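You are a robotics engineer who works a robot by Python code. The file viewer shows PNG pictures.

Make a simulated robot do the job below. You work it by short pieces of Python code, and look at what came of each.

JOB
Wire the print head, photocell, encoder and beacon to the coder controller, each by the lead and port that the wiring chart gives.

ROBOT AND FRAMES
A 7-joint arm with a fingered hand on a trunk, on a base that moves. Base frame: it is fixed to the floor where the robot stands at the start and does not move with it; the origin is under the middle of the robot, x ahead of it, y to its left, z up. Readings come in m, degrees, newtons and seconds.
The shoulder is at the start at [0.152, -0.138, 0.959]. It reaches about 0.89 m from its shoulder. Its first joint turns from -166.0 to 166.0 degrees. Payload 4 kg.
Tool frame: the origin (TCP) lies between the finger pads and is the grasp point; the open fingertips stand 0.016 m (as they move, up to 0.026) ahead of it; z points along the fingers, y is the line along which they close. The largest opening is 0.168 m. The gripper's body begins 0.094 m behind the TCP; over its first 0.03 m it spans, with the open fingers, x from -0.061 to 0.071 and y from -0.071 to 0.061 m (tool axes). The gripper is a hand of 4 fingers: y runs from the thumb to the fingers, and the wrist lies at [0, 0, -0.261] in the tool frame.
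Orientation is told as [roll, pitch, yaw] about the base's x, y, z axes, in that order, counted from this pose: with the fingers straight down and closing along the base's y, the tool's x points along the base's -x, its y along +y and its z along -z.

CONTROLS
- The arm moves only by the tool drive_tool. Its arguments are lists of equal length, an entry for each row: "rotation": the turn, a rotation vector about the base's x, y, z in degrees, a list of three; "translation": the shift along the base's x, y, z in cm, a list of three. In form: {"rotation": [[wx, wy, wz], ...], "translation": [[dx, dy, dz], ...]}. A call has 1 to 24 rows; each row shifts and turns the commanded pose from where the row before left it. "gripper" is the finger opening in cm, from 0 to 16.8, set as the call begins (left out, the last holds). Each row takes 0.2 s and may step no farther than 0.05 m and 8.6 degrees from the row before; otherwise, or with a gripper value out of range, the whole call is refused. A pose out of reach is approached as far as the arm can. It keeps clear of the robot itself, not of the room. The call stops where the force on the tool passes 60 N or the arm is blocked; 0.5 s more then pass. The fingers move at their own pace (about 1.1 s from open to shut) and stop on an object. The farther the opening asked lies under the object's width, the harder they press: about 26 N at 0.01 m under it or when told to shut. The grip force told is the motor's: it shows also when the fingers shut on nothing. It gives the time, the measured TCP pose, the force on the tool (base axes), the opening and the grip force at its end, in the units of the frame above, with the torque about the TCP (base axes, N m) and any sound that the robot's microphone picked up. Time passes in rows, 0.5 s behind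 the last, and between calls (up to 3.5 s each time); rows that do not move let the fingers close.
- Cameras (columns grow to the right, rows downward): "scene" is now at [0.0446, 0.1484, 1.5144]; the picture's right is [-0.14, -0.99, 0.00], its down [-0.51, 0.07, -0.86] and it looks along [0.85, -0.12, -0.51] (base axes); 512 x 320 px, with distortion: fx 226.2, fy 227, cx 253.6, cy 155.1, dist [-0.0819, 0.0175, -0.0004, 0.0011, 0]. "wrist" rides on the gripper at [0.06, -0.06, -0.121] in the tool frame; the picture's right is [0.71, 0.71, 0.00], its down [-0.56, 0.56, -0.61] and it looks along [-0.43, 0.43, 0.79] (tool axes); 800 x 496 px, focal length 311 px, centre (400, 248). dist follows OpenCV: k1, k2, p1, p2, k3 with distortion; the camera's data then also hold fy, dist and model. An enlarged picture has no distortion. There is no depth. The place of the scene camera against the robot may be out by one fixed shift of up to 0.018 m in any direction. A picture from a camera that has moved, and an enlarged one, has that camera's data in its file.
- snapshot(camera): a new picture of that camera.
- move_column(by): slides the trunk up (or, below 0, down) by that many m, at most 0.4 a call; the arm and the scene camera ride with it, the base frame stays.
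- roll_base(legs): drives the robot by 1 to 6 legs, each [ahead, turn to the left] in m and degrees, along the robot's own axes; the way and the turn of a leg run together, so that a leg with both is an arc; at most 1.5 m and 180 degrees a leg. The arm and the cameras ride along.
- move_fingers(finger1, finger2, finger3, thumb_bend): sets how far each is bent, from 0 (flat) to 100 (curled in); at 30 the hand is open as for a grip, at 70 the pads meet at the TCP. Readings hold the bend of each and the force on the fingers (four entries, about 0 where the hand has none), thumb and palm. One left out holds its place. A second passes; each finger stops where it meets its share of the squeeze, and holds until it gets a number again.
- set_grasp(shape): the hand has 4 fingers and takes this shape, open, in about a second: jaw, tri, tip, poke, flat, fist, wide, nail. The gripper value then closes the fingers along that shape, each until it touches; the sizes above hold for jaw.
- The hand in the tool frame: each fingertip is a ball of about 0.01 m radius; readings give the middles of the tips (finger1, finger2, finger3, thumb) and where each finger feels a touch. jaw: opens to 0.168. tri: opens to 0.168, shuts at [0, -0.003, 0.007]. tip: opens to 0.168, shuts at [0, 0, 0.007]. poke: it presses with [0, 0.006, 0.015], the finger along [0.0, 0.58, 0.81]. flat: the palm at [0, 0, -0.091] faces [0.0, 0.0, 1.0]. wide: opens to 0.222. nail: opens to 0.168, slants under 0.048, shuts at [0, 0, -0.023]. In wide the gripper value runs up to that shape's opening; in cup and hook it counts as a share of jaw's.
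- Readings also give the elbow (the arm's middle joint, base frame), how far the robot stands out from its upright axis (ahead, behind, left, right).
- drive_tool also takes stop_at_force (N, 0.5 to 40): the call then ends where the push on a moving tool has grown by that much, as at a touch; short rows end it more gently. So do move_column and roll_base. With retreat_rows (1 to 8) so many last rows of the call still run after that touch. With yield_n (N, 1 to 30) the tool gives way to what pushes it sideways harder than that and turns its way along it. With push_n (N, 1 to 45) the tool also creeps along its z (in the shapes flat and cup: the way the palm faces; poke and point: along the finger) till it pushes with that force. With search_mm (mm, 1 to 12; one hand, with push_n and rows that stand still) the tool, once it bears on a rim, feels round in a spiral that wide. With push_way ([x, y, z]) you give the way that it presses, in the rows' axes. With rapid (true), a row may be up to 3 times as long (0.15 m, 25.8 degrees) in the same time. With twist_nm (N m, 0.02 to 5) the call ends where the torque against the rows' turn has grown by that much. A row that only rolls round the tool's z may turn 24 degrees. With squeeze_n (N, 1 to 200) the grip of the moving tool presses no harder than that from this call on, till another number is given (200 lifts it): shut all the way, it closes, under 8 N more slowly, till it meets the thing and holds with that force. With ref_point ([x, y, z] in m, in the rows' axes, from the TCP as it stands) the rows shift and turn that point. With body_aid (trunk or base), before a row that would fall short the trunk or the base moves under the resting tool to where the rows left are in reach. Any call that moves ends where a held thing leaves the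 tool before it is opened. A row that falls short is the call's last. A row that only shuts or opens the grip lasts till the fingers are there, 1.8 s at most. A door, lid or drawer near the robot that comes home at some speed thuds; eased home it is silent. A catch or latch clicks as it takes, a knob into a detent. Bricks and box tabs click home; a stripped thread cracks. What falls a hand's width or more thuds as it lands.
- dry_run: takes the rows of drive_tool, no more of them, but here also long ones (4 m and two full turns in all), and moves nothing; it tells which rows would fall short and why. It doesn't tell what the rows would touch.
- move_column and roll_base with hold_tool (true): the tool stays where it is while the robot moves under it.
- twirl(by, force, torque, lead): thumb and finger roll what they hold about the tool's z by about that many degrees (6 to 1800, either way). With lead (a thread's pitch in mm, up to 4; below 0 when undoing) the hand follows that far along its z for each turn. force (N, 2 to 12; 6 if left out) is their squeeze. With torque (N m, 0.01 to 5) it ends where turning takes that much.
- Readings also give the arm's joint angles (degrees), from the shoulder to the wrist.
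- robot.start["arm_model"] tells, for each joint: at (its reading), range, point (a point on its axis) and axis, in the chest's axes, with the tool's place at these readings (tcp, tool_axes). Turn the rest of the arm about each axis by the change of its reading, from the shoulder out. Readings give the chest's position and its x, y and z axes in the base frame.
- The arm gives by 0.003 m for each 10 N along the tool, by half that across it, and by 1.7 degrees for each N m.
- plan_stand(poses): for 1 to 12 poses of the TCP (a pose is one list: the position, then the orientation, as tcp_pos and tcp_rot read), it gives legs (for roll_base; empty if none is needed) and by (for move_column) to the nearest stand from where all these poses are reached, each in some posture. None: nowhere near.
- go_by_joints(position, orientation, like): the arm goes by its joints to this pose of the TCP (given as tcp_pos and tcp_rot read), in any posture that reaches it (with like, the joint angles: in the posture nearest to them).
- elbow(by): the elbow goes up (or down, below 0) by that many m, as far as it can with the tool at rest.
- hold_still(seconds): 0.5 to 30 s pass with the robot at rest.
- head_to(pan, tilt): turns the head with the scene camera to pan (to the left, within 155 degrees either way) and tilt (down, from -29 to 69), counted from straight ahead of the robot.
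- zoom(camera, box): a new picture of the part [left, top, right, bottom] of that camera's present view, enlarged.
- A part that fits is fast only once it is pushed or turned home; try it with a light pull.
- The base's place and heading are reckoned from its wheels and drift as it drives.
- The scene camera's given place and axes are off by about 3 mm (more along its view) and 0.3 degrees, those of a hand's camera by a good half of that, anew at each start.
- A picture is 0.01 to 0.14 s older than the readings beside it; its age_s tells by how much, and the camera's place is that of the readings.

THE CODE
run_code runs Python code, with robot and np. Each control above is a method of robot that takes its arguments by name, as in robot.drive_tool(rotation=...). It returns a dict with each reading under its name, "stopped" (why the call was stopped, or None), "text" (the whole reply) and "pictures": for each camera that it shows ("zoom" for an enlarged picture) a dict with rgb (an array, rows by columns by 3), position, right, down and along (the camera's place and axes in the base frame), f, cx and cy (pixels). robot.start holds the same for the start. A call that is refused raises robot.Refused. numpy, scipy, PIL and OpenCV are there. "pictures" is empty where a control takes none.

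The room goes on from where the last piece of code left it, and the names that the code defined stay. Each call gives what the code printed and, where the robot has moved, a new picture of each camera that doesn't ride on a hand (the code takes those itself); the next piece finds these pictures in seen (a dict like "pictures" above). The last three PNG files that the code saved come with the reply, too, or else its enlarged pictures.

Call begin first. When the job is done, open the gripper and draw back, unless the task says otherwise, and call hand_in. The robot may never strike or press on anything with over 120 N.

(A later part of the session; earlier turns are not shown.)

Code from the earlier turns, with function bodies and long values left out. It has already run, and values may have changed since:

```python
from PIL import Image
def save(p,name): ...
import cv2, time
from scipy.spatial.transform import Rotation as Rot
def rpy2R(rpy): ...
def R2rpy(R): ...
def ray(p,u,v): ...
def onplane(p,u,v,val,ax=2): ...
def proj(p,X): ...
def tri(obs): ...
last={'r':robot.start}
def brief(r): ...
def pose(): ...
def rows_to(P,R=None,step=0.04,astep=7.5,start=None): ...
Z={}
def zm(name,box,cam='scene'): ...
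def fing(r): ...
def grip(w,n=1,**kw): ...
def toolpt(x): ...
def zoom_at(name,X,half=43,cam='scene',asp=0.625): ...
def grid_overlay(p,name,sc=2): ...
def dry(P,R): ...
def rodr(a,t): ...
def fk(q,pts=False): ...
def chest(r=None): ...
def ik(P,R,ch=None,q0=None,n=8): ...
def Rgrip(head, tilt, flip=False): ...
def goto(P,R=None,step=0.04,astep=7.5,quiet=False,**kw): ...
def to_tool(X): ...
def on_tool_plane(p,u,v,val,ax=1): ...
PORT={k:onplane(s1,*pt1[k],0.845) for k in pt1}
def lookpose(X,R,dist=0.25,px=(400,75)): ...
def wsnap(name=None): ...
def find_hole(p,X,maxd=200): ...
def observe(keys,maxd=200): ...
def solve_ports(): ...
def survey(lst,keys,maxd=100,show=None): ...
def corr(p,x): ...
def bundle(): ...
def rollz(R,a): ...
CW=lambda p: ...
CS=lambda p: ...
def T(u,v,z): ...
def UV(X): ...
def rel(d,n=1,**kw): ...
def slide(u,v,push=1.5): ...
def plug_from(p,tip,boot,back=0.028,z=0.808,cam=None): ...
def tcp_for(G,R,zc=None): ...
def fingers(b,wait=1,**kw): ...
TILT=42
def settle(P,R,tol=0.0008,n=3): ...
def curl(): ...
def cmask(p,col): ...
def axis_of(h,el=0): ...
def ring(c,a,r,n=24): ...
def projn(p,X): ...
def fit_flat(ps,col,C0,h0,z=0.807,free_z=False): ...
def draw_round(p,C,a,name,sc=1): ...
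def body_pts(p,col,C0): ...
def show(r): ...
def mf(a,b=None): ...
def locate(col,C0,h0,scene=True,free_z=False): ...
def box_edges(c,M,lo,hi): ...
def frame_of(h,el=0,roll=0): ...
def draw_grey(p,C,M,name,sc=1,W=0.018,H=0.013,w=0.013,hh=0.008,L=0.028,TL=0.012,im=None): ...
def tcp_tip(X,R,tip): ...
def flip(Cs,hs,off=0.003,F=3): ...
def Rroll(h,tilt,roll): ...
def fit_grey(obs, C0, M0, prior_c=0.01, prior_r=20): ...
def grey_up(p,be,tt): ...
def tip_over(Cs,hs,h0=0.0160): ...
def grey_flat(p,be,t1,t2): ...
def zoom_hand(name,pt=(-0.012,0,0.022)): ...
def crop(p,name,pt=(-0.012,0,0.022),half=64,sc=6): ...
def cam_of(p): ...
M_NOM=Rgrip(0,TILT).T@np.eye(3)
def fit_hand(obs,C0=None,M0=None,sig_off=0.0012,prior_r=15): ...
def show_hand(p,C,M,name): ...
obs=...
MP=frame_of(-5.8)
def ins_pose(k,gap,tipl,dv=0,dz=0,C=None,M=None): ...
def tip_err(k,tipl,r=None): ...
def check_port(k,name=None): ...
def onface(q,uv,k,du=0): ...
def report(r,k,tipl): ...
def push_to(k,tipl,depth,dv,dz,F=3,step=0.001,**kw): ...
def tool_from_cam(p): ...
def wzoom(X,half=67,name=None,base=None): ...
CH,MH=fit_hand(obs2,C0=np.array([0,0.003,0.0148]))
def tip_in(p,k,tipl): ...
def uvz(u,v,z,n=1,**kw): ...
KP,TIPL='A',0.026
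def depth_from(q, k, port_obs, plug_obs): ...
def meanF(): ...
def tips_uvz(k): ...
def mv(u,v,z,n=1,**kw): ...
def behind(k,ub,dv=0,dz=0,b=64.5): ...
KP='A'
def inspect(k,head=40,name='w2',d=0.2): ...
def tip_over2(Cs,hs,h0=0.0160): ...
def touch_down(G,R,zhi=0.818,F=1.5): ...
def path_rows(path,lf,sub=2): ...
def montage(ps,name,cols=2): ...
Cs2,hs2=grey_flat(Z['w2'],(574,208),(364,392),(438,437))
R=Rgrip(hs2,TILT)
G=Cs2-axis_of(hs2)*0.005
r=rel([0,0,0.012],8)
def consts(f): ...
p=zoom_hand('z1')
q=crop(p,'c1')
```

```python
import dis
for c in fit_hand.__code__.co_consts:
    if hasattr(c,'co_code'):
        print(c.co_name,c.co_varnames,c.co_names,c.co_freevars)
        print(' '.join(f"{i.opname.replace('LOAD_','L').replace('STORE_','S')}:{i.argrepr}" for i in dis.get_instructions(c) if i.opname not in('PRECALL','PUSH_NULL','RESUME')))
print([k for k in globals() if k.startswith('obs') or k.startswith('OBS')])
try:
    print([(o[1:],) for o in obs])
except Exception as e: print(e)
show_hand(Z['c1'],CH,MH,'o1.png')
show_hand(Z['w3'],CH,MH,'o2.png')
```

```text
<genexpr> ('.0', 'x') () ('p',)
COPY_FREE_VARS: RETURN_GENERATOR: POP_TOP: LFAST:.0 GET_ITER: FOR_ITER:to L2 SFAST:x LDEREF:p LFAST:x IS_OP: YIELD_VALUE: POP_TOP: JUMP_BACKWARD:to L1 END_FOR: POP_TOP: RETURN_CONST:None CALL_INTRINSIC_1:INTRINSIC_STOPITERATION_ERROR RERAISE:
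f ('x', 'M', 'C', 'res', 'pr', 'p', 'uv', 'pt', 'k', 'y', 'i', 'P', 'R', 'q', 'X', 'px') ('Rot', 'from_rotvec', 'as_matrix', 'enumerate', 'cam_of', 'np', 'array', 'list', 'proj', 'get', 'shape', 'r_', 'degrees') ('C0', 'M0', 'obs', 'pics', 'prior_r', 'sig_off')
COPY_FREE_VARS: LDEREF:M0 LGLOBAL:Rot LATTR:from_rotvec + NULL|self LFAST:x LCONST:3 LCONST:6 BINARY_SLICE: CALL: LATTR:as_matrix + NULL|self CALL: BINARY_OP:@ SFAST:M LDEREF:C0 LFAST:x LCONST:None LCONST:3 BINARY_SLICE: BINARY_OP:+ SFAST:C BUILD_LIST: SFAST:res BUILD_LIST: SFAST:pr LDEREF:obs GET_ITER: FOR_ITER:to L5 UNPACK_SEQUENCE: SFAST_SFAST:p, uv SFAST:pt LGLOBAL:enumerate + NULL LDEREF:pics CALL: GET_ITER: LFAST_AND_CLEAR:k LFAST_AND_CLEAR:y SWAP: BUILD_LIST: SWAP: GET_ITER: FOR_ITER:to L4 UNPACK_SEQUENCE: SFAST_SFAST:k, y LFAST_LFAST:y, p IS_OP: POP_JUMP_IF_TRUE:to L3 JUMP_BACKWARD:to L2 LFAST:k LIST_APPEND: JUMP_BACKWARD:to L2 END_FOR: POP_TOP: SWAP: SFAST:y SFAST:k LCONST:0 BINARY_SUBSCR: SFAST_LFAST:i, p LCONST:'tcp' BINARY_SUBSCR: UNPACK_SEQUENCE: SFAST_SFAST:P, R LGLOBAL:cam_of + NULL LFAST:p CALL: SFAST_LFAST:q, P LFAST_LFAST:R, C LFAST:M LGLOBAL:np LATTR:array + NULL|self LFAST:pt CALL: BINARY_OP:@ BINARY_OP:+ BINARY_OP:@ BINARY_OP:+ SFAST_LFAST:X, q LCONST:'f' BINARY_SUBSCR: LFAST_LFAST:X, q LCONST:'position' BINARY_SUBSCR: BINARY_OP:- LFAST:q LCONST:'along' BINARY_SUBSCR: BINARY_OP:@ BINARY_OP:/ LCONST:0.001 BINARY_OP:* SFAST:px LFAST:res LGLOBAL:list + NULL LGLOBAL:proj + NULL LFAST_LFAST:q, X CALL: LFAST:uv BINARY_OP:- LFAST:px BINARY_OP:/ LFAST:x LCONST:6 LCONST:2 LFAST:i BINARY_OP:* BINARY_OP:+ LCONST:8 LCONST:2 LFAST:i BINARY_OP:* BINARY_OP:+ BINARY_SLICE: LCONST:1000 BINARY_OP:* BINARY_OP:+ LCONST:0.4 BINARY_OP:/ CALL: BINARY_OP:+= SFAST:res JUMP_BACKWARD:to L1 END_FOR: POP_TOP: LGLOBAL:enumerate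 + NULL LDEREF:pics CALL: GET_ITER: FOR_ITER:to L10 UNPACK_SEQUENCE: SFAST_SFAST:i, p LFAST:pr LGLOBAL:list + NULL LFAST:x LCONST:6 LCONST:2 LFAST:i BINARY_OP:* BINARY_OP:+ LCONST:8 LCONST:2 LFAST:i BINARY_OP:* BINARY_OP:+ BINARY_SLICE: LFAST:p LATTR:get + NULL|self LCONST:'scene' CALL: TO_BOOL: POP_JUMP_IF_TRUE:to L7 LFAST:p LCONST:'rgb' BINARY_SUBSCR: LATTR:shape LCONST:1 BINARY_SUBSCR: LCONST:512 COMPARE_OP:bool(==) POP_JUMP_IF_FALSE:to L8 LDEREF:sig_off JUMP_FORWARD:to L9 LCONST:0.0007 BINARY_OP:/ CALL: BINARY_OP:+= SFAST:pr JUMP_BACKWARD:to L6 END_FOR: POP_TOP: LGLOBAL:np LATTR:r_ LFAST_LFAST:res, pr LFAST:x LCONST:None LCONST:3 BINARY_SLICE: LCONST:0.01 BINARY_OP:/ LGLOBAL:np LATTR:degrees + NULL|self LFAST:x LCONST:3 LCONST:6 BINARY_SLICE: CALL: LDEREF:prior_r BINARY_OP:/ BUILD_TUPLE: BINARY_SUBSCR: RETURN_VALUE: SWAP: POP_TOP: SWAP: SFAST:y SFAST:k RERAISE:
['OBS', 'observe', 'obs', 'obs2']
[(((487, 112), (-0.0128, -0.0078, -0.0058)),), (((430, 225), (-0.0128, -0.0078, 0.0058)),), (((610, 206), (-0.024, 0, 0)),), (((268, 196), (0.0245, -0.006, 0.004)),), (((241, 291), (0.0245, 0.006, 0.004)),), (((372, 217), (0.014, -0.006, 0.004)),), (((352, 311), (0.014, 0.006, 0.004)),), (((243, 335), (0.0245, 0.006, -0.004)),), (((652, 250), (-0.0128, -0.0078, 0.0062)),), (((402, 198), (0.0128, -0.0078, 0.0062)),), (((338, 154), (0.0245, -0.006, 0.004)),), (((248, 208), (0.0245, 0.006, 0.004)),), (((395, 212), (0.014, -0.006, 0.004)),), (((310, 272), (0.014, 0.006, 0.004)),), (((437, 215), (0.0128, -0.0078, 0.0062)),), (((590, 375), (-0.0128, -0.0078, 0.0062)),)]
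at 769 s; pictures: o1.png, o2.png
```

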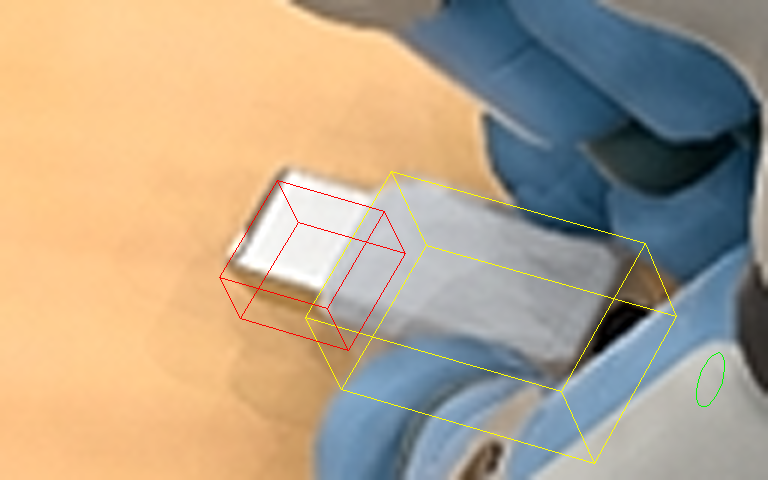

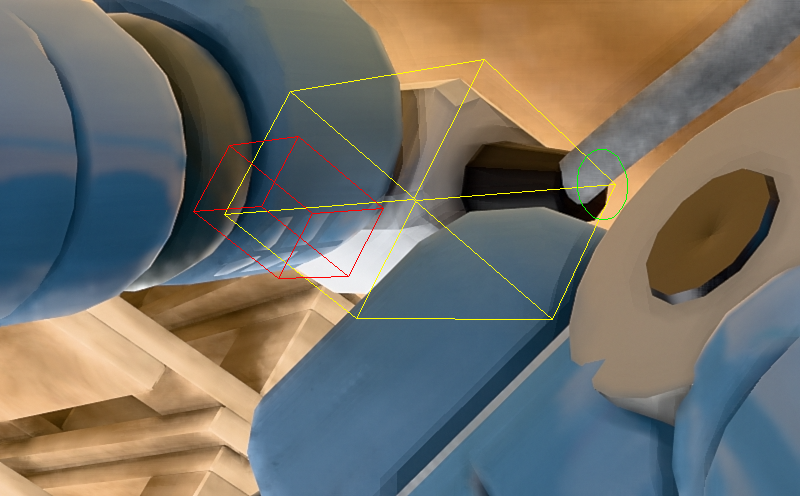

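```python
Z['c1a']=Z['c1']; Z['w3a']=Z['w3']
r=goto(T(-0.27,0.44,0.84),Rgrip(45,TILT),step=0.015,astep=4)
show(last['r'] if isinstance(last,dict) and 'r' in last else r)
robot.hold_still(seconds=0.5)
p=zoom_hand('z2'); q=crop(p,'c2')
wsnap('w1'); wzoom(toolpt((0,0,0.012)),67,'w3')
```

```text
t 771.3 pos [0.6889, 0.3053, 0.8404] rot [-0.1, -42.5, 44.9] F [0.7, 0.3, -0.2] M [-0.01, -0.03, 0.01] w 0.0523 gf 4.1 stop None
 b 64.0 67.0 tips [0.0196, 0.0094] [-0.0134, 0.0064] ff 3.8 3.7 touch [[0.0001, 0.0121, 0.0084], [0.0, -0.0056, 0.0066]] F [0.7, 0.3, -0.2] z 0.8404
at 772 s; pictures: scene, c2.png, w1.png, w3.png
```

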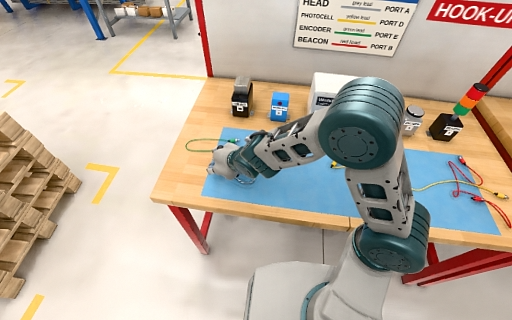

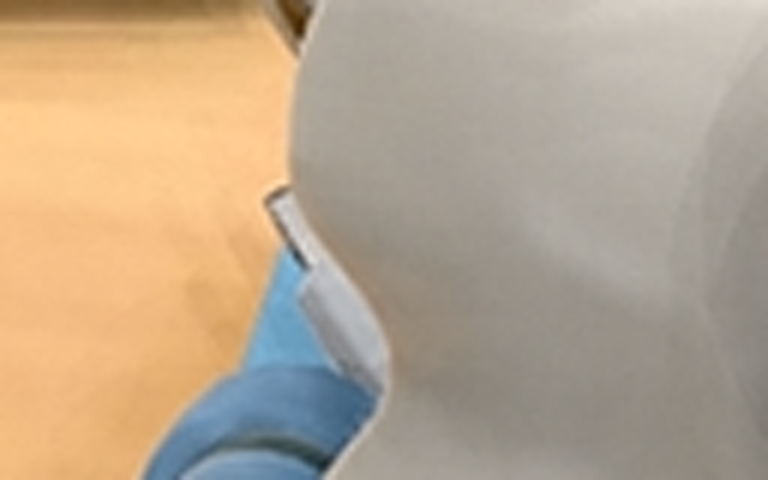

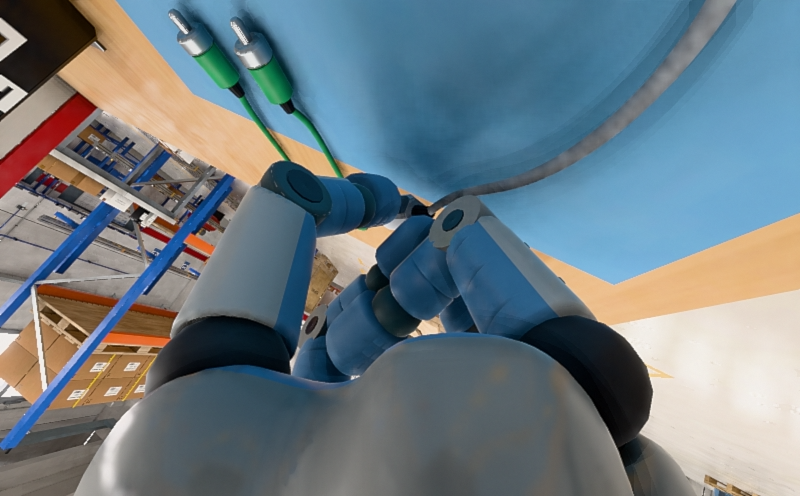

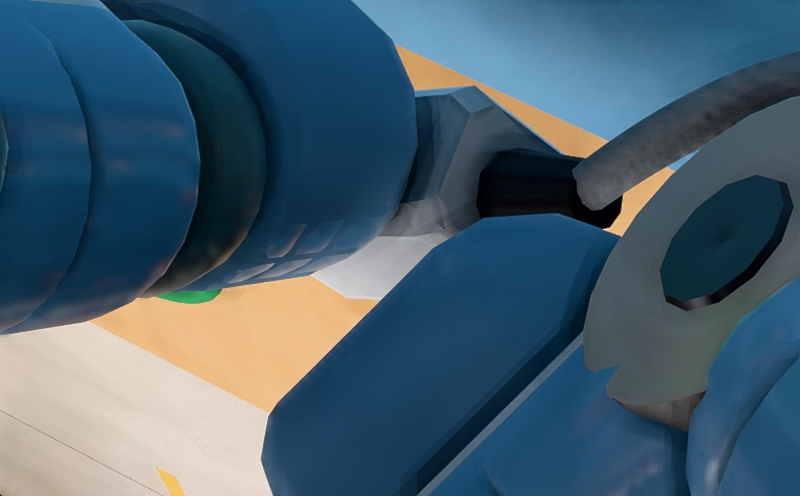

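```python
w=Z['w3']; a=Z['c1a']; b=Z['c2']
obs=[(w,(470,100),(-0.0128,-0.0078,-0.0058)),(w,(418,217),(-0.0128,-0.0078,0.0058)),(w,(598,192),(-0.024,0,0)),
(w,(354,297),(0.0128,0.0078,0.0062)),
(a,(290,171),(0.0255,-0.006,0.004)),(a,(233,261),(0.0255,0.006,0.004)),(a,(372,194),(0.014,-0.006,0.004)),(a,(321,289),(0.014,0.006,0.004)),(a,(255,298),(0.0255,0.006,-0.004)),
(a,(612,255),(-0.0128,-0.0078,0.0062)),(a,(408,184),(0.0128,-0.0078,0.0062)),
(b,(268,200),(0.0255,0.006,0.004)),(b,(312,263),(0.014,0.006,0.004))]
CH_old,MH_old=CH.copy(),MH.copy()
out=fit_hand(obs)
C_,M_=out[0],out[1]
for k,n in ((a,'o1.png'),(b,'o2.png'),(w,'o3.png')): show_hand(k,C_,M_,n)
```

```text
res [ 0.3 -1.1  0.2  0.2  0.5  2.4 -0.6 -0.9 -0.6 -1.9 -1.7  0.6  3.4  0.9
  0.9  2.2 -0.3  0.3  1.6 -0.7 -2.6 -2.  -0.6 -2.8  0.6  1.4]
C [-0.0015  0.0025  0.0184] roll,pitch,yaw vs level [ -8.3   0.1 -10.3] sd [0.7 0.7 1.2] [1.7 0.9 0.7] offs [-0.4  0.2  0.1  0.2  0.2  1.3]
at 772 s; pictures: o1.png, o2.png, o3.png
```

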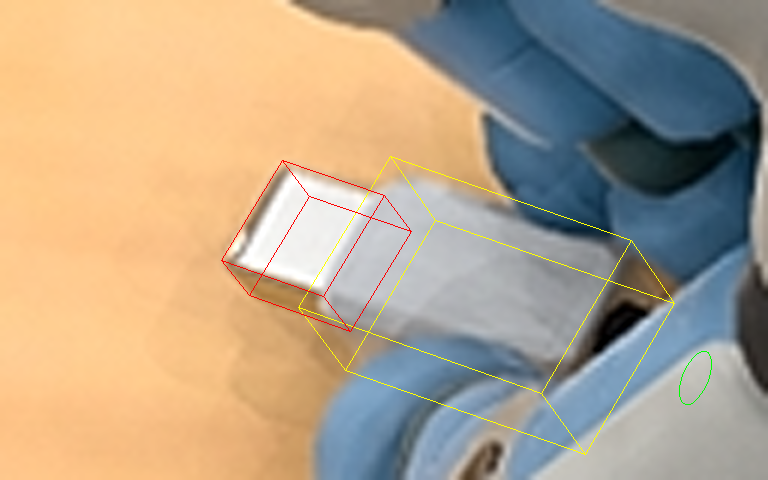

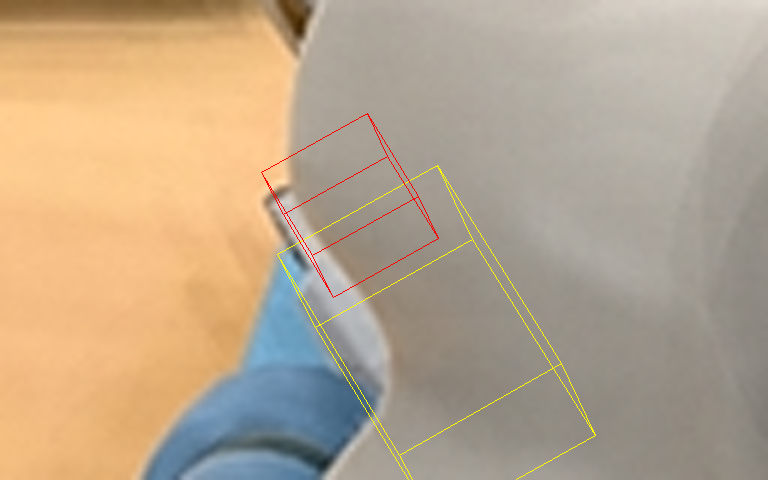

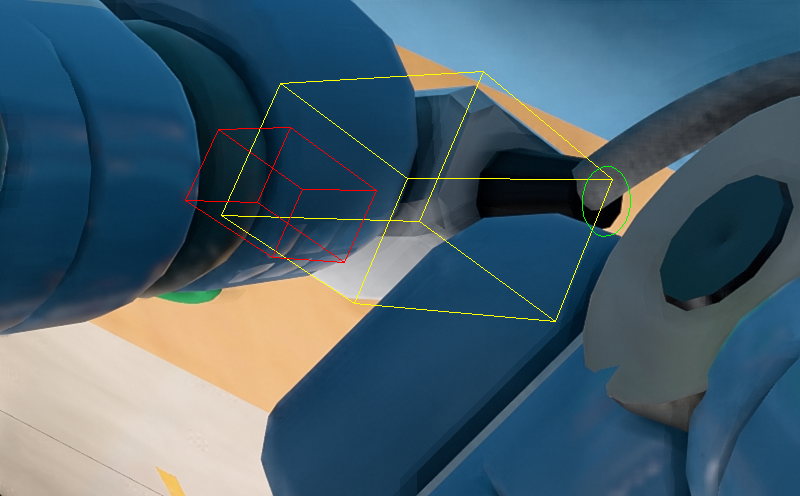

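```python
for nm,h,uv in (('d',70,(-0.28,0.46)),('e',100,(-0.29,0.46))):
    print(dry(T(*uv,0.85),Rgrip(h,TILT)))
r=goto(T(-0.28,0.46,0.85),Rgrip(70,TILT),step=0.015,astep=4)
show(last['r'])
robot.hold_still(seconds=0.5)
p=zoom_hand('z2'); Z['cd']=crop(p,'c2')
r=goto(T(-0.29,0.46,0.85),Rgrip(100,TILT),step=0.015,astep=4)
show(last['r'])
robot.hold_still(seconds=0.5)
p=zoom_hand('z3'); Z['ce']=crop(p,'c3')
wsnap('w1'); wzoom(toolpt((0,0,0.012)),67,'w3')
montage([Z['cd'],Z['ce']],'m.png',cols=1)
```

```text
every row is in reach
every row is in reach
t 773.6 pos [0.6809, 0.3243, 0.8505] rot [0.3, -41.4, 69.7] F [0.9, 0.4, 0.3] M [0.01, 0.0, -0.03] w 0.0523 gf 4.1 stop None
 b 64.0 67.0 tips [0.0196, 0.0094] [-0.0134, 0.0064] ff 3.9 3.8 touch [[-0.0006, 0.0113, 0.0082], [-0.0002, -0.0064, 0.0067]] F [0.9, 0.4, 0.3] z 0.8505
t 776.1 pos [0.6739, 0.3273, 0.8493] rot [-0.2, -42.5, 100.2] F [-0.2, 1.2, 0.2] M [0.02, -0.02, -0.04] w 0.0523 gf 3.6 stop None
 b 64.0 67.0 tips [0.0196, 0.0094] [-0.0134, 0.0064] ff 3.9 3.8 touch [[0.0, 0.0128, 0.008], [0.0003, -0.0056, 0.0073]] F [-0.2, 1.2, 0.2] z 0.8493
at 777 s; pictures: scene, w1.png, w3.png, m.png
```

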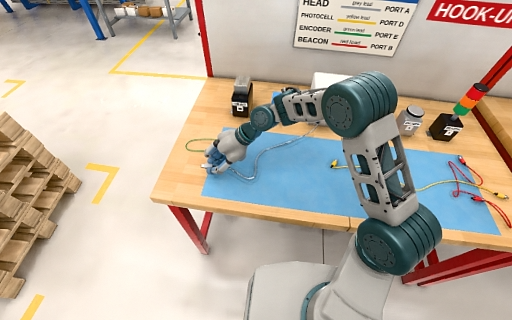

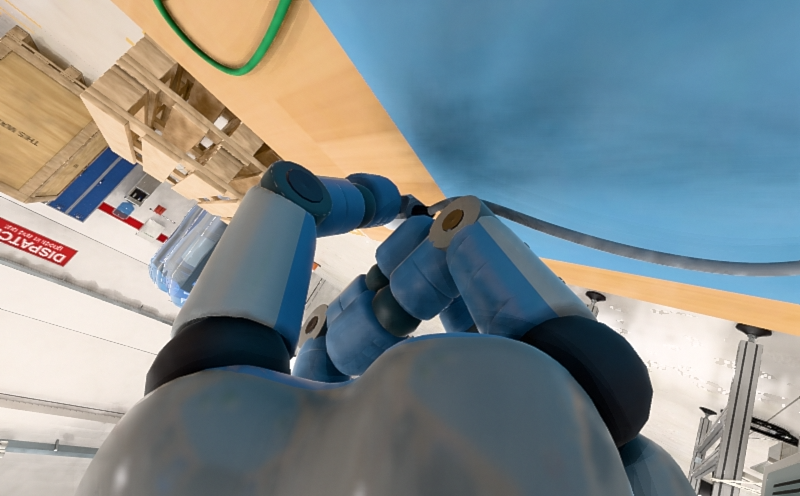

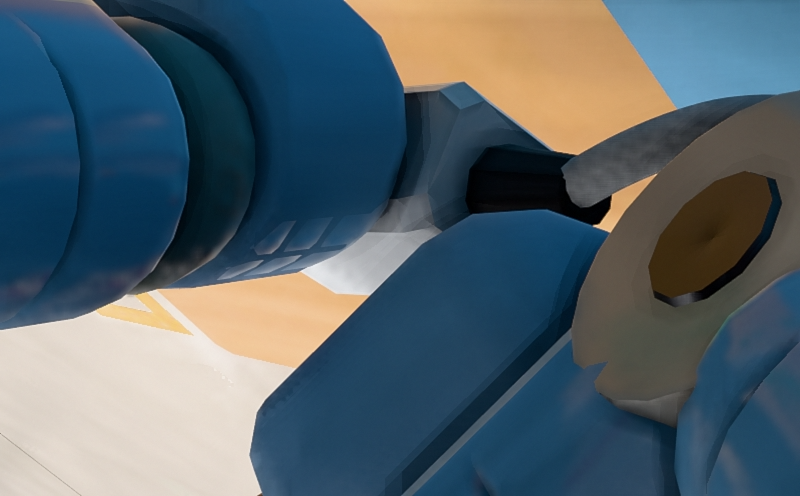

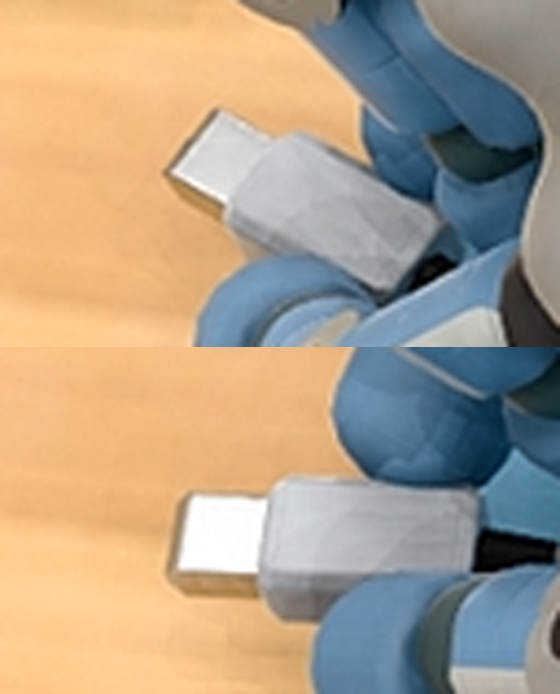

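```python
w=Z['w3']; d=Z['cd']; e=Z['ce']
xt=0.0250
obs=[(w,(459,96),(-0.0128,-0.0078,-0.0058)),(w,(406,213),(-0.0128,-0.0078,0.0058)),(w,(587,188),(-0.024,0,0)),
(a,(290,171),(xt,-0.006,0.004)),(a,(233,261),(xt,0.006,0.004)),(a,(372,194),(0.014,-0.006,0.004)),(a,(321,289),(0.014,0.006,0.004)),(a,(255,298),(xt,0.006,-0.004)),
(a,(612,255),(-0.0128,-0.0078,0.0062)),(a,(408,184),(0.0128,-0.0078,0.0062)),
(d,(300,150),(xt,-0.006,0.004)),(d,(231,235),(xt,0.006,0.004)),(d,(374,189),(0.014,-0.006,0.004)),(d,(313,278),(0.014,0.006,0.004)),(d,(247,266),(xt,0.006,-0.004)),(d,(607,298),(-0.0128,-0.0078,0.0062)),
(e,(256,199),(xt,-0.006,0.004)),(e,(239,307),(xt,0.006,0.004)),(e,(369,206),(0.014,-0.006,0.004)),(e,(357,311),(0.014,0.006,0.004)),(e,(252,340),(xt,0.006,-0.004)),(e,(650,197),(-0.0128,-0.0078,0.0062)),(e,(386,187),(0.0128,-0.0078,0.0062))]
out=fit_hand(obs)
C_,M_=out[0],out[1]
for k,n in ((d,'o1.png'),(e,'o2.png'),(w,'o3.png')): show_hand(k,C_,M_,n)
```

```text
res [-0.4 -1.4  0.3 -0.1  0.4  1.4 -0.3 -2.  -1.4  0.6  2.9  0.7  0.4  2.1
 -0.2  0.1  1.6 -0.2 -3.1 -2.1  0.7 -2.2 -1.4 -0.6  3.5  0.8 -0.6  1.5
 -0.2  1.3 -0.2 -1.1  0.9 -0.7 -0.4  0.1  1.  -0.4 -1.3  1.2 -0.   0.9
 -0.3  0.2 -0.2 -2. ]
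C [-0.0018  0.0026  0.0185] roll,pitch,yaw vs level [ -8.9  -1.1 -10.3] sd [0.6 0.6 1. ] [1.5 0.8 0.6] offs [-0.4  0.2  0.3  0.3 -0.3 -0.1  1.   0.5]
at 777 s; pictures: o1.png, o2.png, o3.png
```

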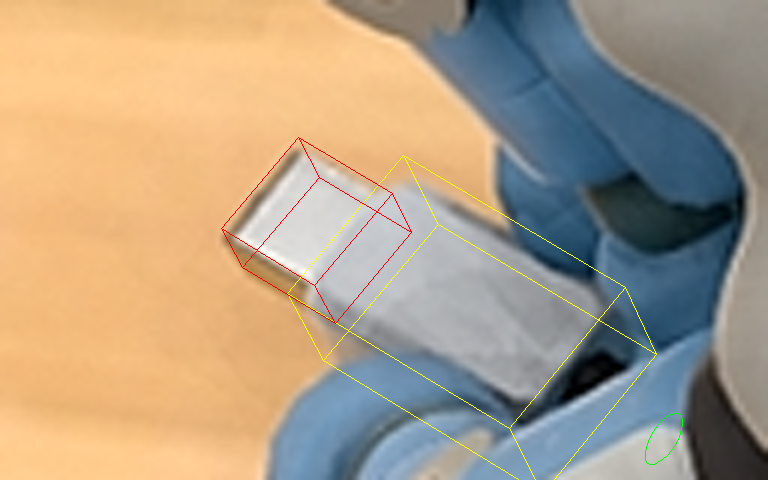

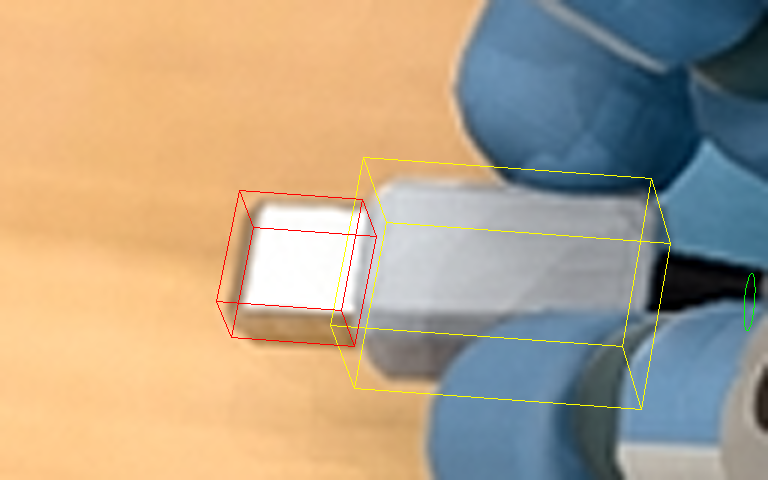

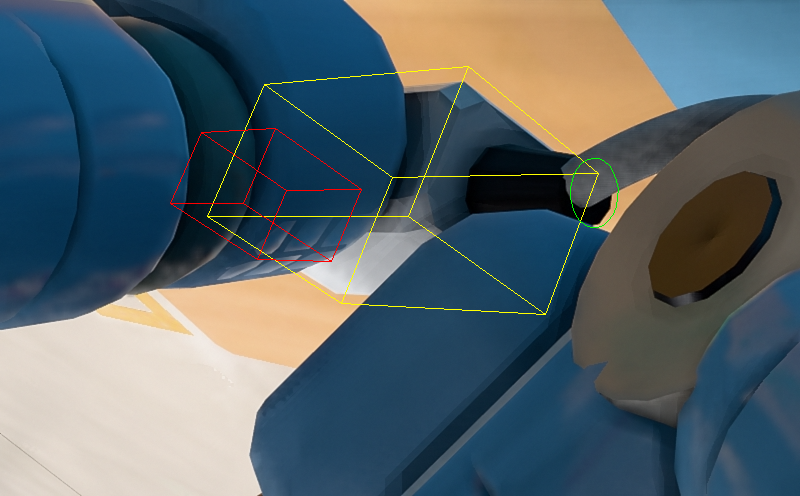

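```python
CH=C_.copy(); MH=M_@Rot.from_rotvec([np.radians(1.5),0,0]).as_matrix()
KP='H'; TIPL=0.026
Pp,Rp=ins_pose('H',0.035,TIPL)
print(Pp,R2rpy(Rp),dry(Pp,Rp))
r=goto(T(-0.26,0.34,0.85),Rgrip(40,TILT),step=0.015,astep=5); show(last['r'])
r=goto(T(-0.17,0.31,0.86),Rgrip(10,TILT),step=0.015,astep=5); show(last['r'])
r=goto(T(-0.10,0.36,0.865),Rp,step=0.012,astep=4); show(last['r'])
r=goto(Pp,Rp,step=0.01,astep=4); show(last['r'])
robot.hold_still(seconds=0.5)
wsnap('w1'); wzoom(toolpt((0,0,0.012)),67,'w3')
print(tip_err('H',TIPL))
```

```text
[0.88203065 0.25999316 0.86206755] [  9.94167933 -41.00129326  -2.14099587] every row is in reach
t 779.7 pos [0.689, 0.2051, 0.8494] rot [-0.4, -41.8, 40.2] F [-0.4, 0.2, -0.1] M [0.01, -0.01, 0.01] w 0.0523 gf 4.2 stop None
 b 64.0 67.0 tips [0.0196, 0.0094] [-0.0134, 0.0064] ff 3.8 3.7 touch [[0.0004, 0.0117, 0.0084], [-0.0005, -0.0063, 0.0068]] F [-0.4, 0.2, -0.1] z 0.8494
t 781.5 pos [0.777, 0.1636, 0.8601] rot [0.3, -41.9, 9.7] F [-0.6, -0.5, -0.2] M [0.02, -0.01, 0.0] w 0.0523 gf 3.4 stop None
 b 64.0 67.0 tips [0.0196, 0.0094] [-0.0135, 0.0053] ff 3.8 3.8 touch [[0.0003, 0.0121, 0.0097], [0.0001, -0.0063, 0.0078]] F [-0.6, -0.5, -0.2] z 0.8601
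t 783.6 pos [0.8499, 0.2077, 0.8646] rot [10.0, -41.1, -2.1] F [0.4, 0.3, -0.1] M [-0.02, -0.01, -0.03] w 0.0523 gf 3.8 stop None
 b 64.0 67.0 tips [0.0196, 0.0094] [-0.0135, 0.0053] ff 3.8 3.7 touch [[0.0001, 0.0121, 0.0076], [0.0003, -0.0057, 0.0074]] F [0.4, 0.3, -0.1] z 0.8646
t 785.5 pos [0.8831, 0.2609, 0.8615] rot [10.0, -41.2, -2.0] F [-0.1, 0.6, -0.4] M [0.01, 0.0, -0.01] w 0.0523 gf 4.3 stop None
 b 64.0 67.0 tips [0.0196, 0.0094] [-0.0135, 0.0053] ff 3.8 3.8 touch [[0.0001, 0.012, 0.0088], [-0.0001, -0.0065, 0.0074]] F [-0.1, 0.6, -0.4] z 0.8615
[-34.    1.1  -0.4]
at 786 s; pictures: scene, w1.png, w3.png
```

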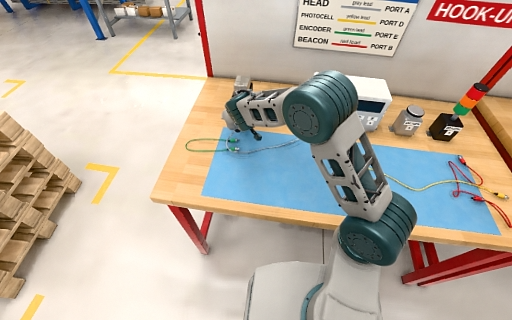

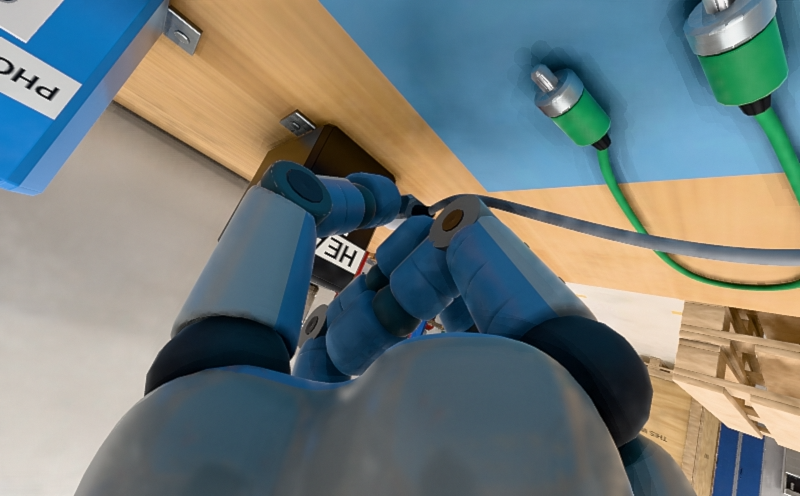

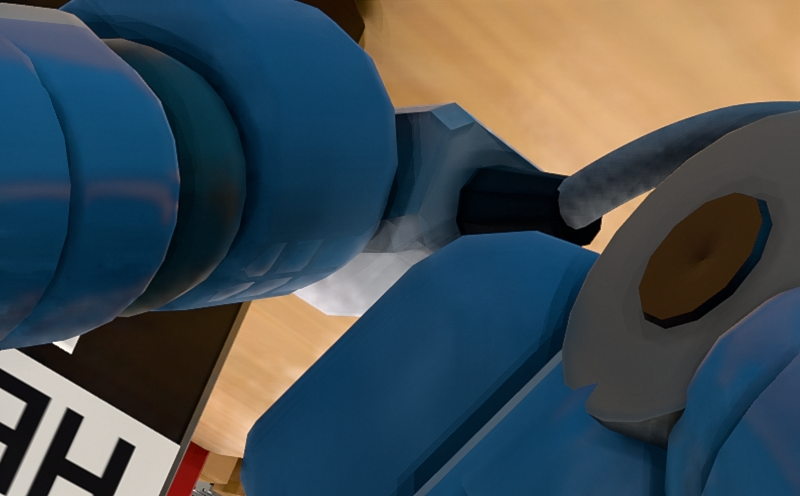

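```python
Pp,Rp=ins_pose('H',0.004,TIPL)
r=goto(Pp,Rp,step=0.005,astep=3,stop_at_force=3)
robot.hold_still(seconds=0.5)
wsnap('w1'); p=wzoom(PORT['H'],67,'w3')
print(tip_err('H',TIPL),tip_in(Z['w3'],'H',TIPL))
q=Z['w3']
im=np.ascontiguousarray(q['rgb']).astype(np.uint8).copy()
cq=cam_of(q)
def sq(c,hw,hh): return np.array([proj(cq,c+MP@np.array([0,a_*hw,b_*hh])) for a_,b_ in((1,1),(1,-1),(-1,-1),(-1,1))]).astype(np.int32)
cv2.polylines(im,[sq(PORT['H'],0.012,0.012)],True,(255,255,0)); cv2.polylines(im,[sq(PORT['H'],0.0065,0.0045)],True,(255,0,0))
Image.fromarray(im).save('o1.png')
```

```text
t 787.8 pos [0.9127, 0.2573, 0.8649] rot [10.0, -41.1, -2.4] F [-0.2, -0.1, -0.3] M [0.01, -0.01, -0.02] w 0.0523 gf 3.5 stop None
[-4.2  0.3  2.9] [-4.52738457  1.62737578  2.58240616]
at 788 s; pictures: scene, w1.png, w3.png, o1.png
```

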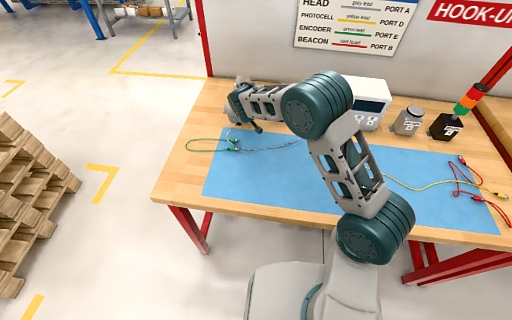

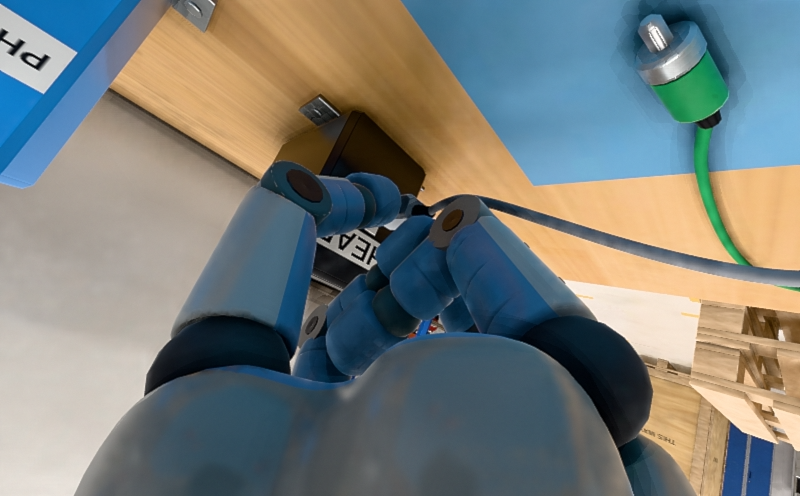

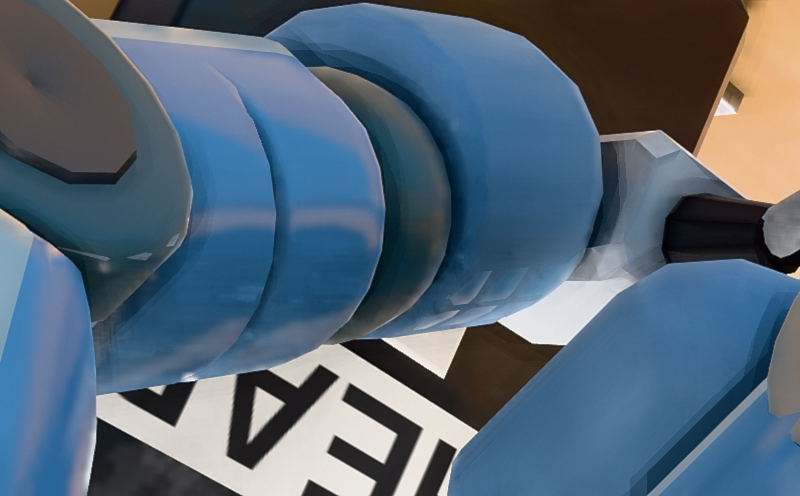

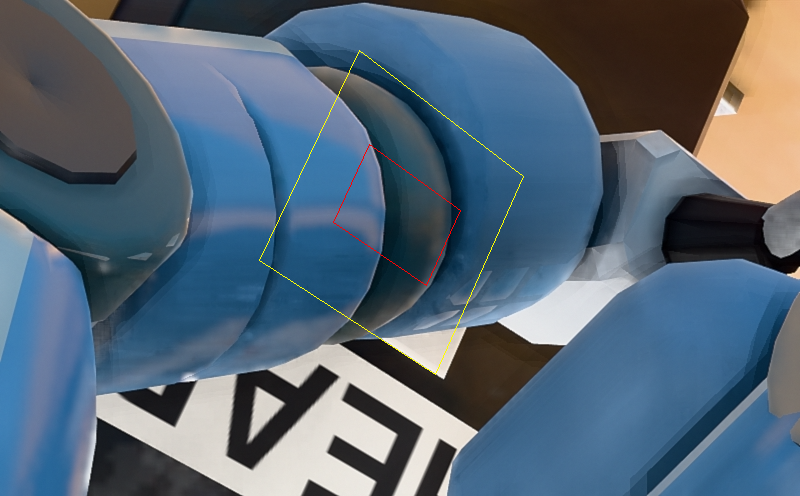

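```python
uvz(0,-0.6,-2.6,2)
robot.hold_still(seconds=0.5)
wsnap('w1'); p=wzoom(PORT['H'],67,'w3'); print(tip_in(Z['w3'],'H',TIPL))
```

```text
tip(u,v,z) [-4.4 -1.5 -1.3] F(u,v,z) [0.9 0.9 0. ] ff [0.0, 3.8, 0.1, 0.0, 3.8, 0.0] tips [-0.0001, 0.0196, 0.0094] [-0.0004, -0.0135, 0.0053] | None []
[-4.49606303 -0.42373836 -0.84878814]
at 790 s; pictures: scene, w1.png, w3.png
```

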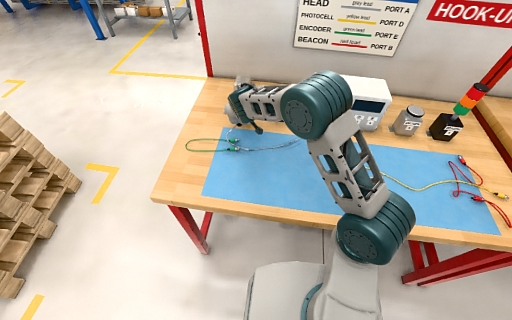

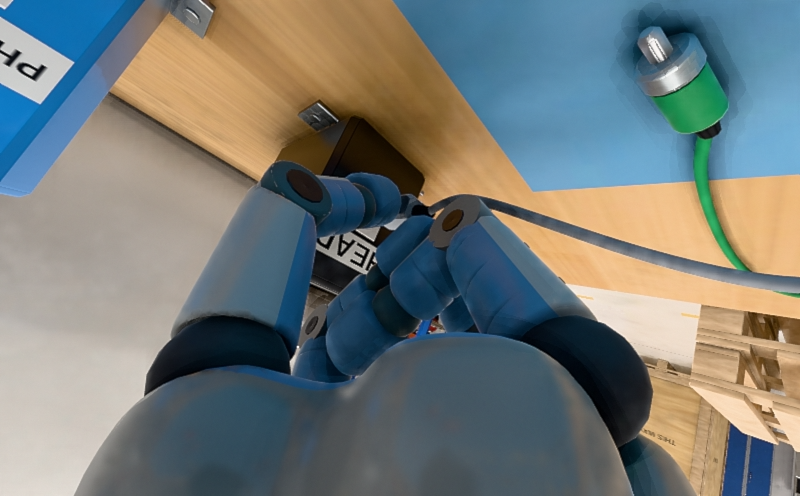

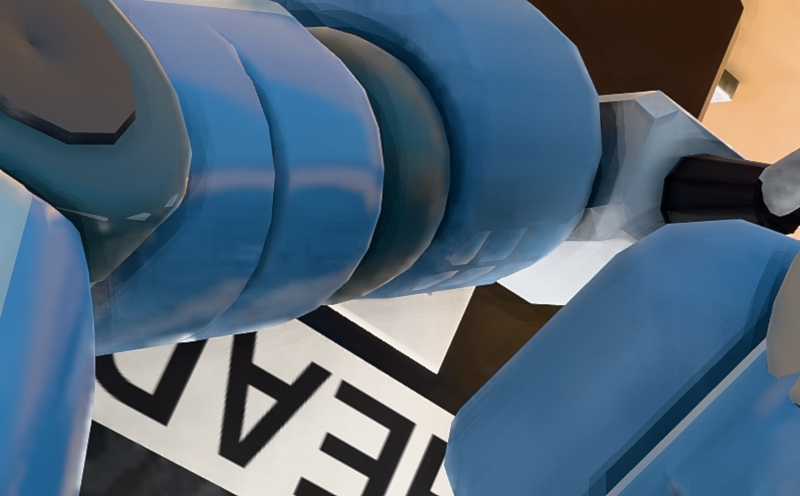

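```python
uvz(2,0.8,0.5,2)
for i in range(6):
    uvz(2,0,0,2,stop_at_force=3)
    F=MP.T@np.array(last['r']['force'])
    if last['r']['stopped'] or F[0]<-2.5: break
meanF()
wsnap('w1'); p=wzoom(PORT['H'],67,'w3'); print(tip_in(Z['w3'],'H',TIPL))
```

```text
tip(u,v,z) [-0.6 -0.5 -0.5] F(u,v,z) [ 0.3  0.4 -0.8] ff [0.0, 3.8, 0.1, 0.0, 3.8, 0.0] tips [-0.0001, 0.0196, 0.0094] [-0.0004, -0.0135, 0.0053] | None []
tip(u,v,z) [ 0.3 -1.6 -1.2] F(u,v,z) [0.7 0.4 0.4] ff [0.1, 3.8, 0.0, 0.0, 3.7, 0.1] tips [-0.0001, 0.0196, 0.0094] [-0.0004, -0.0135, 0.0053] | None []
tip(u,v,z) [ 1.6  0.2 -1.5] F(u,v,z) [-0.4  0.4 -0.1] ff [0.0, 3.8, 0.0, 0.1, 3.8, 0.0] tips [-0.0001, 0.0196, 0.0094] [-0.0004, -0.0135, 0.0053] | None []
tip(u,v,z) [ 3.4  0.7 -0.4] F(u,v,z) [-1.5  0.2 -0.2] ff [0.0, 4.0, 0.1, 0.0, 4.3, 0.1] tips [-0.0001, 0.0196, 0.0094] [-0.0004, -0.0135, 0.0053] | None []
tip(u,v,z) [ 5.2  1.4 -1. ] F(u,v,z) [-3.1 -0.3  0.1] ff [0.0, 4.5, 0.0, 0.1, 4.5, 0.1] tips [-0.0001, 0.0196, 0.0094] [-0.0004, -0.0135, 0.0053] | None []
   meanF [-3.36 -0.18  0.34] ff 4.4 4.4
[5.25628338 0.92755057 0.73149756]
at 794 s; pictures: scene, w1.png, w3.png
```

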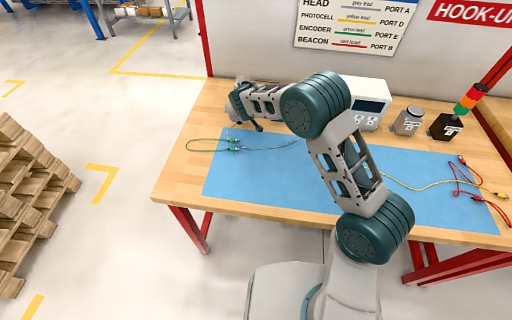

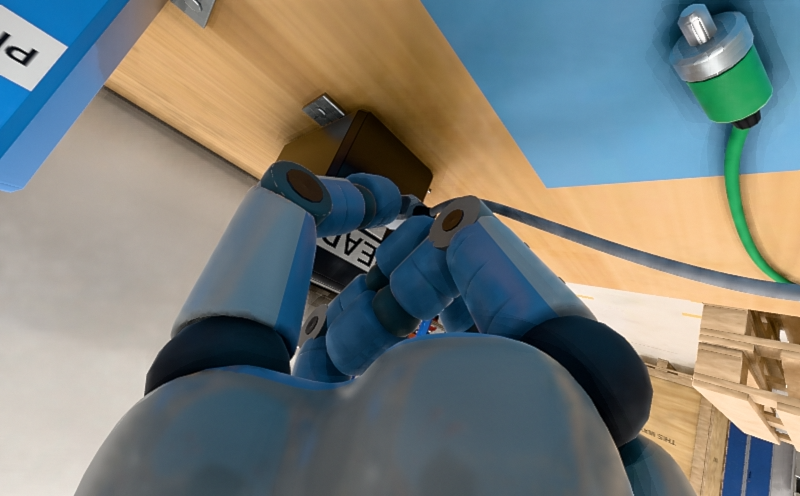

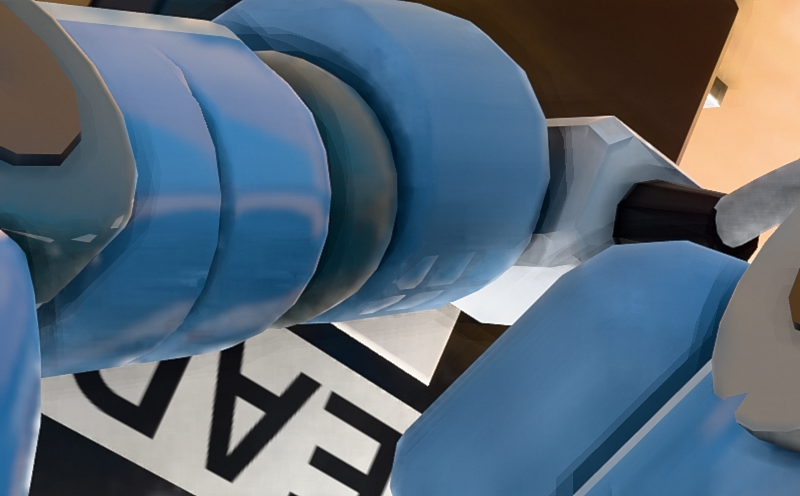

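```python
for i in range(3):
    uvz(1.5,0,0,2,stop_at_force=3)
    meanF()
    wsnap('w1'); p=wzoom(PORT['H'],67,'w3'); print(tip_in(Z['w3'],'H',TIPL))
    F=MP.T@np.array(last['r']['mean force'])
    if F[0]<-5.6: break
```

```text
tip(u,v,z) [5.1 0.7 0. ] F(u,v,z) [-3.9 -1.3  0.1] ff [0.1, 4.3, 0.1, 0.0, 5.1, 0.0] tips [-0.0001, 0.0196, 0.0094] [-0.0004, -0.0135, 0.0053] | None []
   meanF [-4.   -0.91  0.85] ff 4.3 5.1
[5.45572316 0.9968314  0.37801728]
tip(u,v,z) [ 5.5  0.9 -0.4] F(u,v,z) [-4. -0.  1.] ff [0.1, 4.5, 0.0, 0.0, 5.2, 0.0] tips [-0.0001, 0.0196, 0.0094] [0.0007, -0.0118, 0.005] | None []
   meanF [-3.93 -0.62  0.95] ff 4.5 5.1
[ 5.82799679  0.99850751 -0.1164715 ]
tip(u,v,z) [ 9.2 -0.1 -1. ] F(u,v,z) [-1.2 -0.4  0.4] ff [0.1, 3.8, 0.1, 0.0, 4.0, 0.0] tips [-0.0001, 0.0196, 0.0094] [0.0007, -0.0118, 0.005] | None []
   meanF [-1.95 -0.22  0.43] ff 3.8 4.0
[ 8.17080585  0.11189827 -0.8153477 ]
at 799 s; pictures: scene, w1.png, w3.png
```

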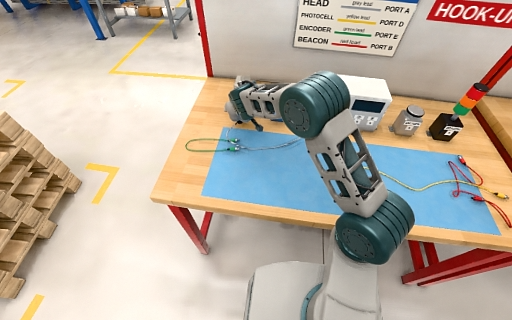

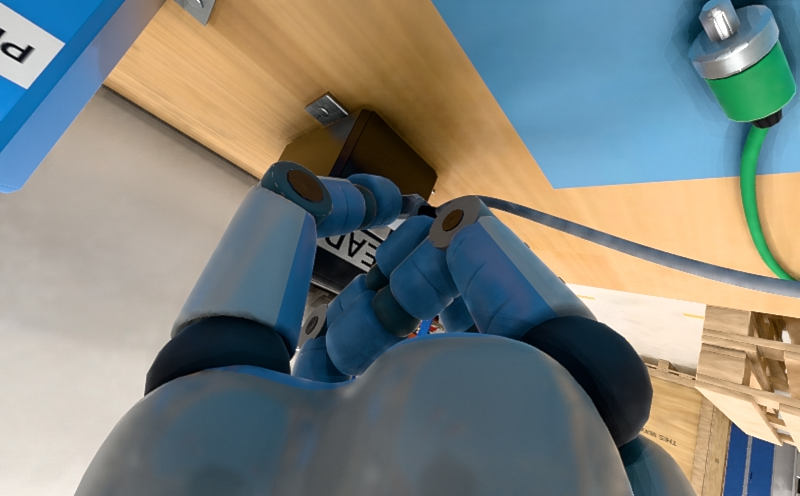

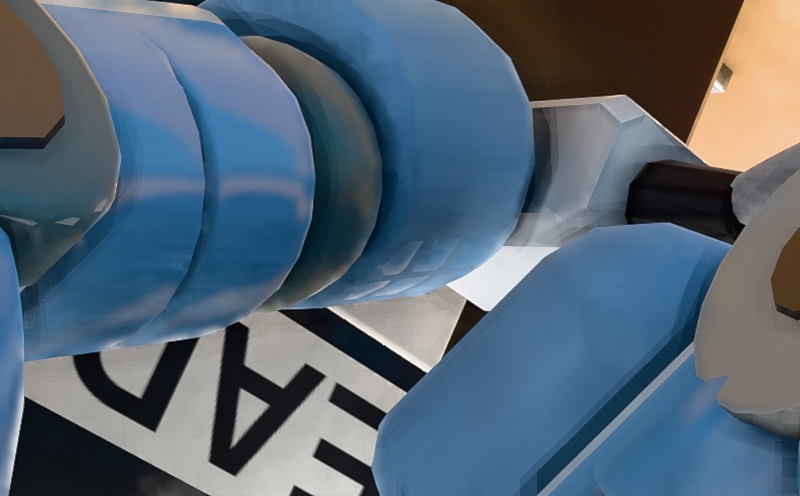

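```python
def depth2(q,k,plug_obs,tipl,port_obs=None):
    cq=cam_of(q); P0=PORT[k].copy()
    if port_obs:
        offs=[]
        for uv,(dv,dz) in port_obs:
            d=ray(cq,*uv); d=d[1] if isinstance(d,tuple) else d
            o=np.array(cq['position']); t=((P0-o)@MP[:,0])/(d@MP[:,0]); X=o+t*d
            offs.append(MP.T@(X-P0)-np.array([0,dv,dz]))
        print('port offs',np.round(np.array(offs)*1000,1)); P0=P0+MP@np.mean(offs,0)
    for uv,pt in plug_obs:
        d=ray(cq,*uv); d=d[1] if isinstance(d,tuple) else d
        o=np.array(cq['position']); B=P0+MP@np.array([pt[0]-tipl,pt[1],pt[2]])
        s,*_=np.linalg.lstsq(np.c_[MP[:,0],-d],o-B,rcond=None)
        miss=MP.T@(o+s[1]*d-B-s[0]*MP[:,0])
        print('depth',round(s[0]*1000,1),'miss',np.round(miss*1000,1))
q=Z['w3']
depth2(q,'H',[((624,110),(-0.0128,-0.0078,-0.0058)),((563,228),(-0.0128,-0.0078,0.0058)),((484,310),(0.0128,0.0078,0.0062))],TIPL,[((438,370),(0.012,0.012))])
```

```text
port offs [[-0.  -0.1 -1.2]]
depth 3.6 miss [0.  0.9 1.3]
depth 4.5 miss [-0.   0.5  0.9]
depth 4.9 miss [-0.   0.4  0.7]
at 799 s; pictures: none, as the robot has not moved
```

```python
print(last['r']['bend'],last['r']['fingertips'])
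mf(68.3)
meanF()
wsnap('w1'); p=wzoom(PORT['H'],67,'w3'); print(tip_in(Z['w3'],'H',TIPL))
```

```text
[100.0, 64.0, 88.0, 67.0] [[-0.0227, -0.0001, -0.0551], [-0.0001, 0.0196, 0.0094], [0.0161, 0.001, -0.0274], [0.0007, -0.0118, 0.005]]
 b 66.0 67.0 tips [0.016, 0.0089] [-0.0143, 0.0068] ff 4.0 3.5 touch [[0.0006, 0.0086, 0.0068], [0.0, -0.0082, 0.0079]] F [0.9, 1.7, 0.2] z 0.8604
   meanF [ 0.2  -0.28 -0.24] ff 6.9 7.7
[ 8.81030391 -0.46690421 -1.3313538 ]
at 801 s; pictures: scene, w1.png, w3.png
```

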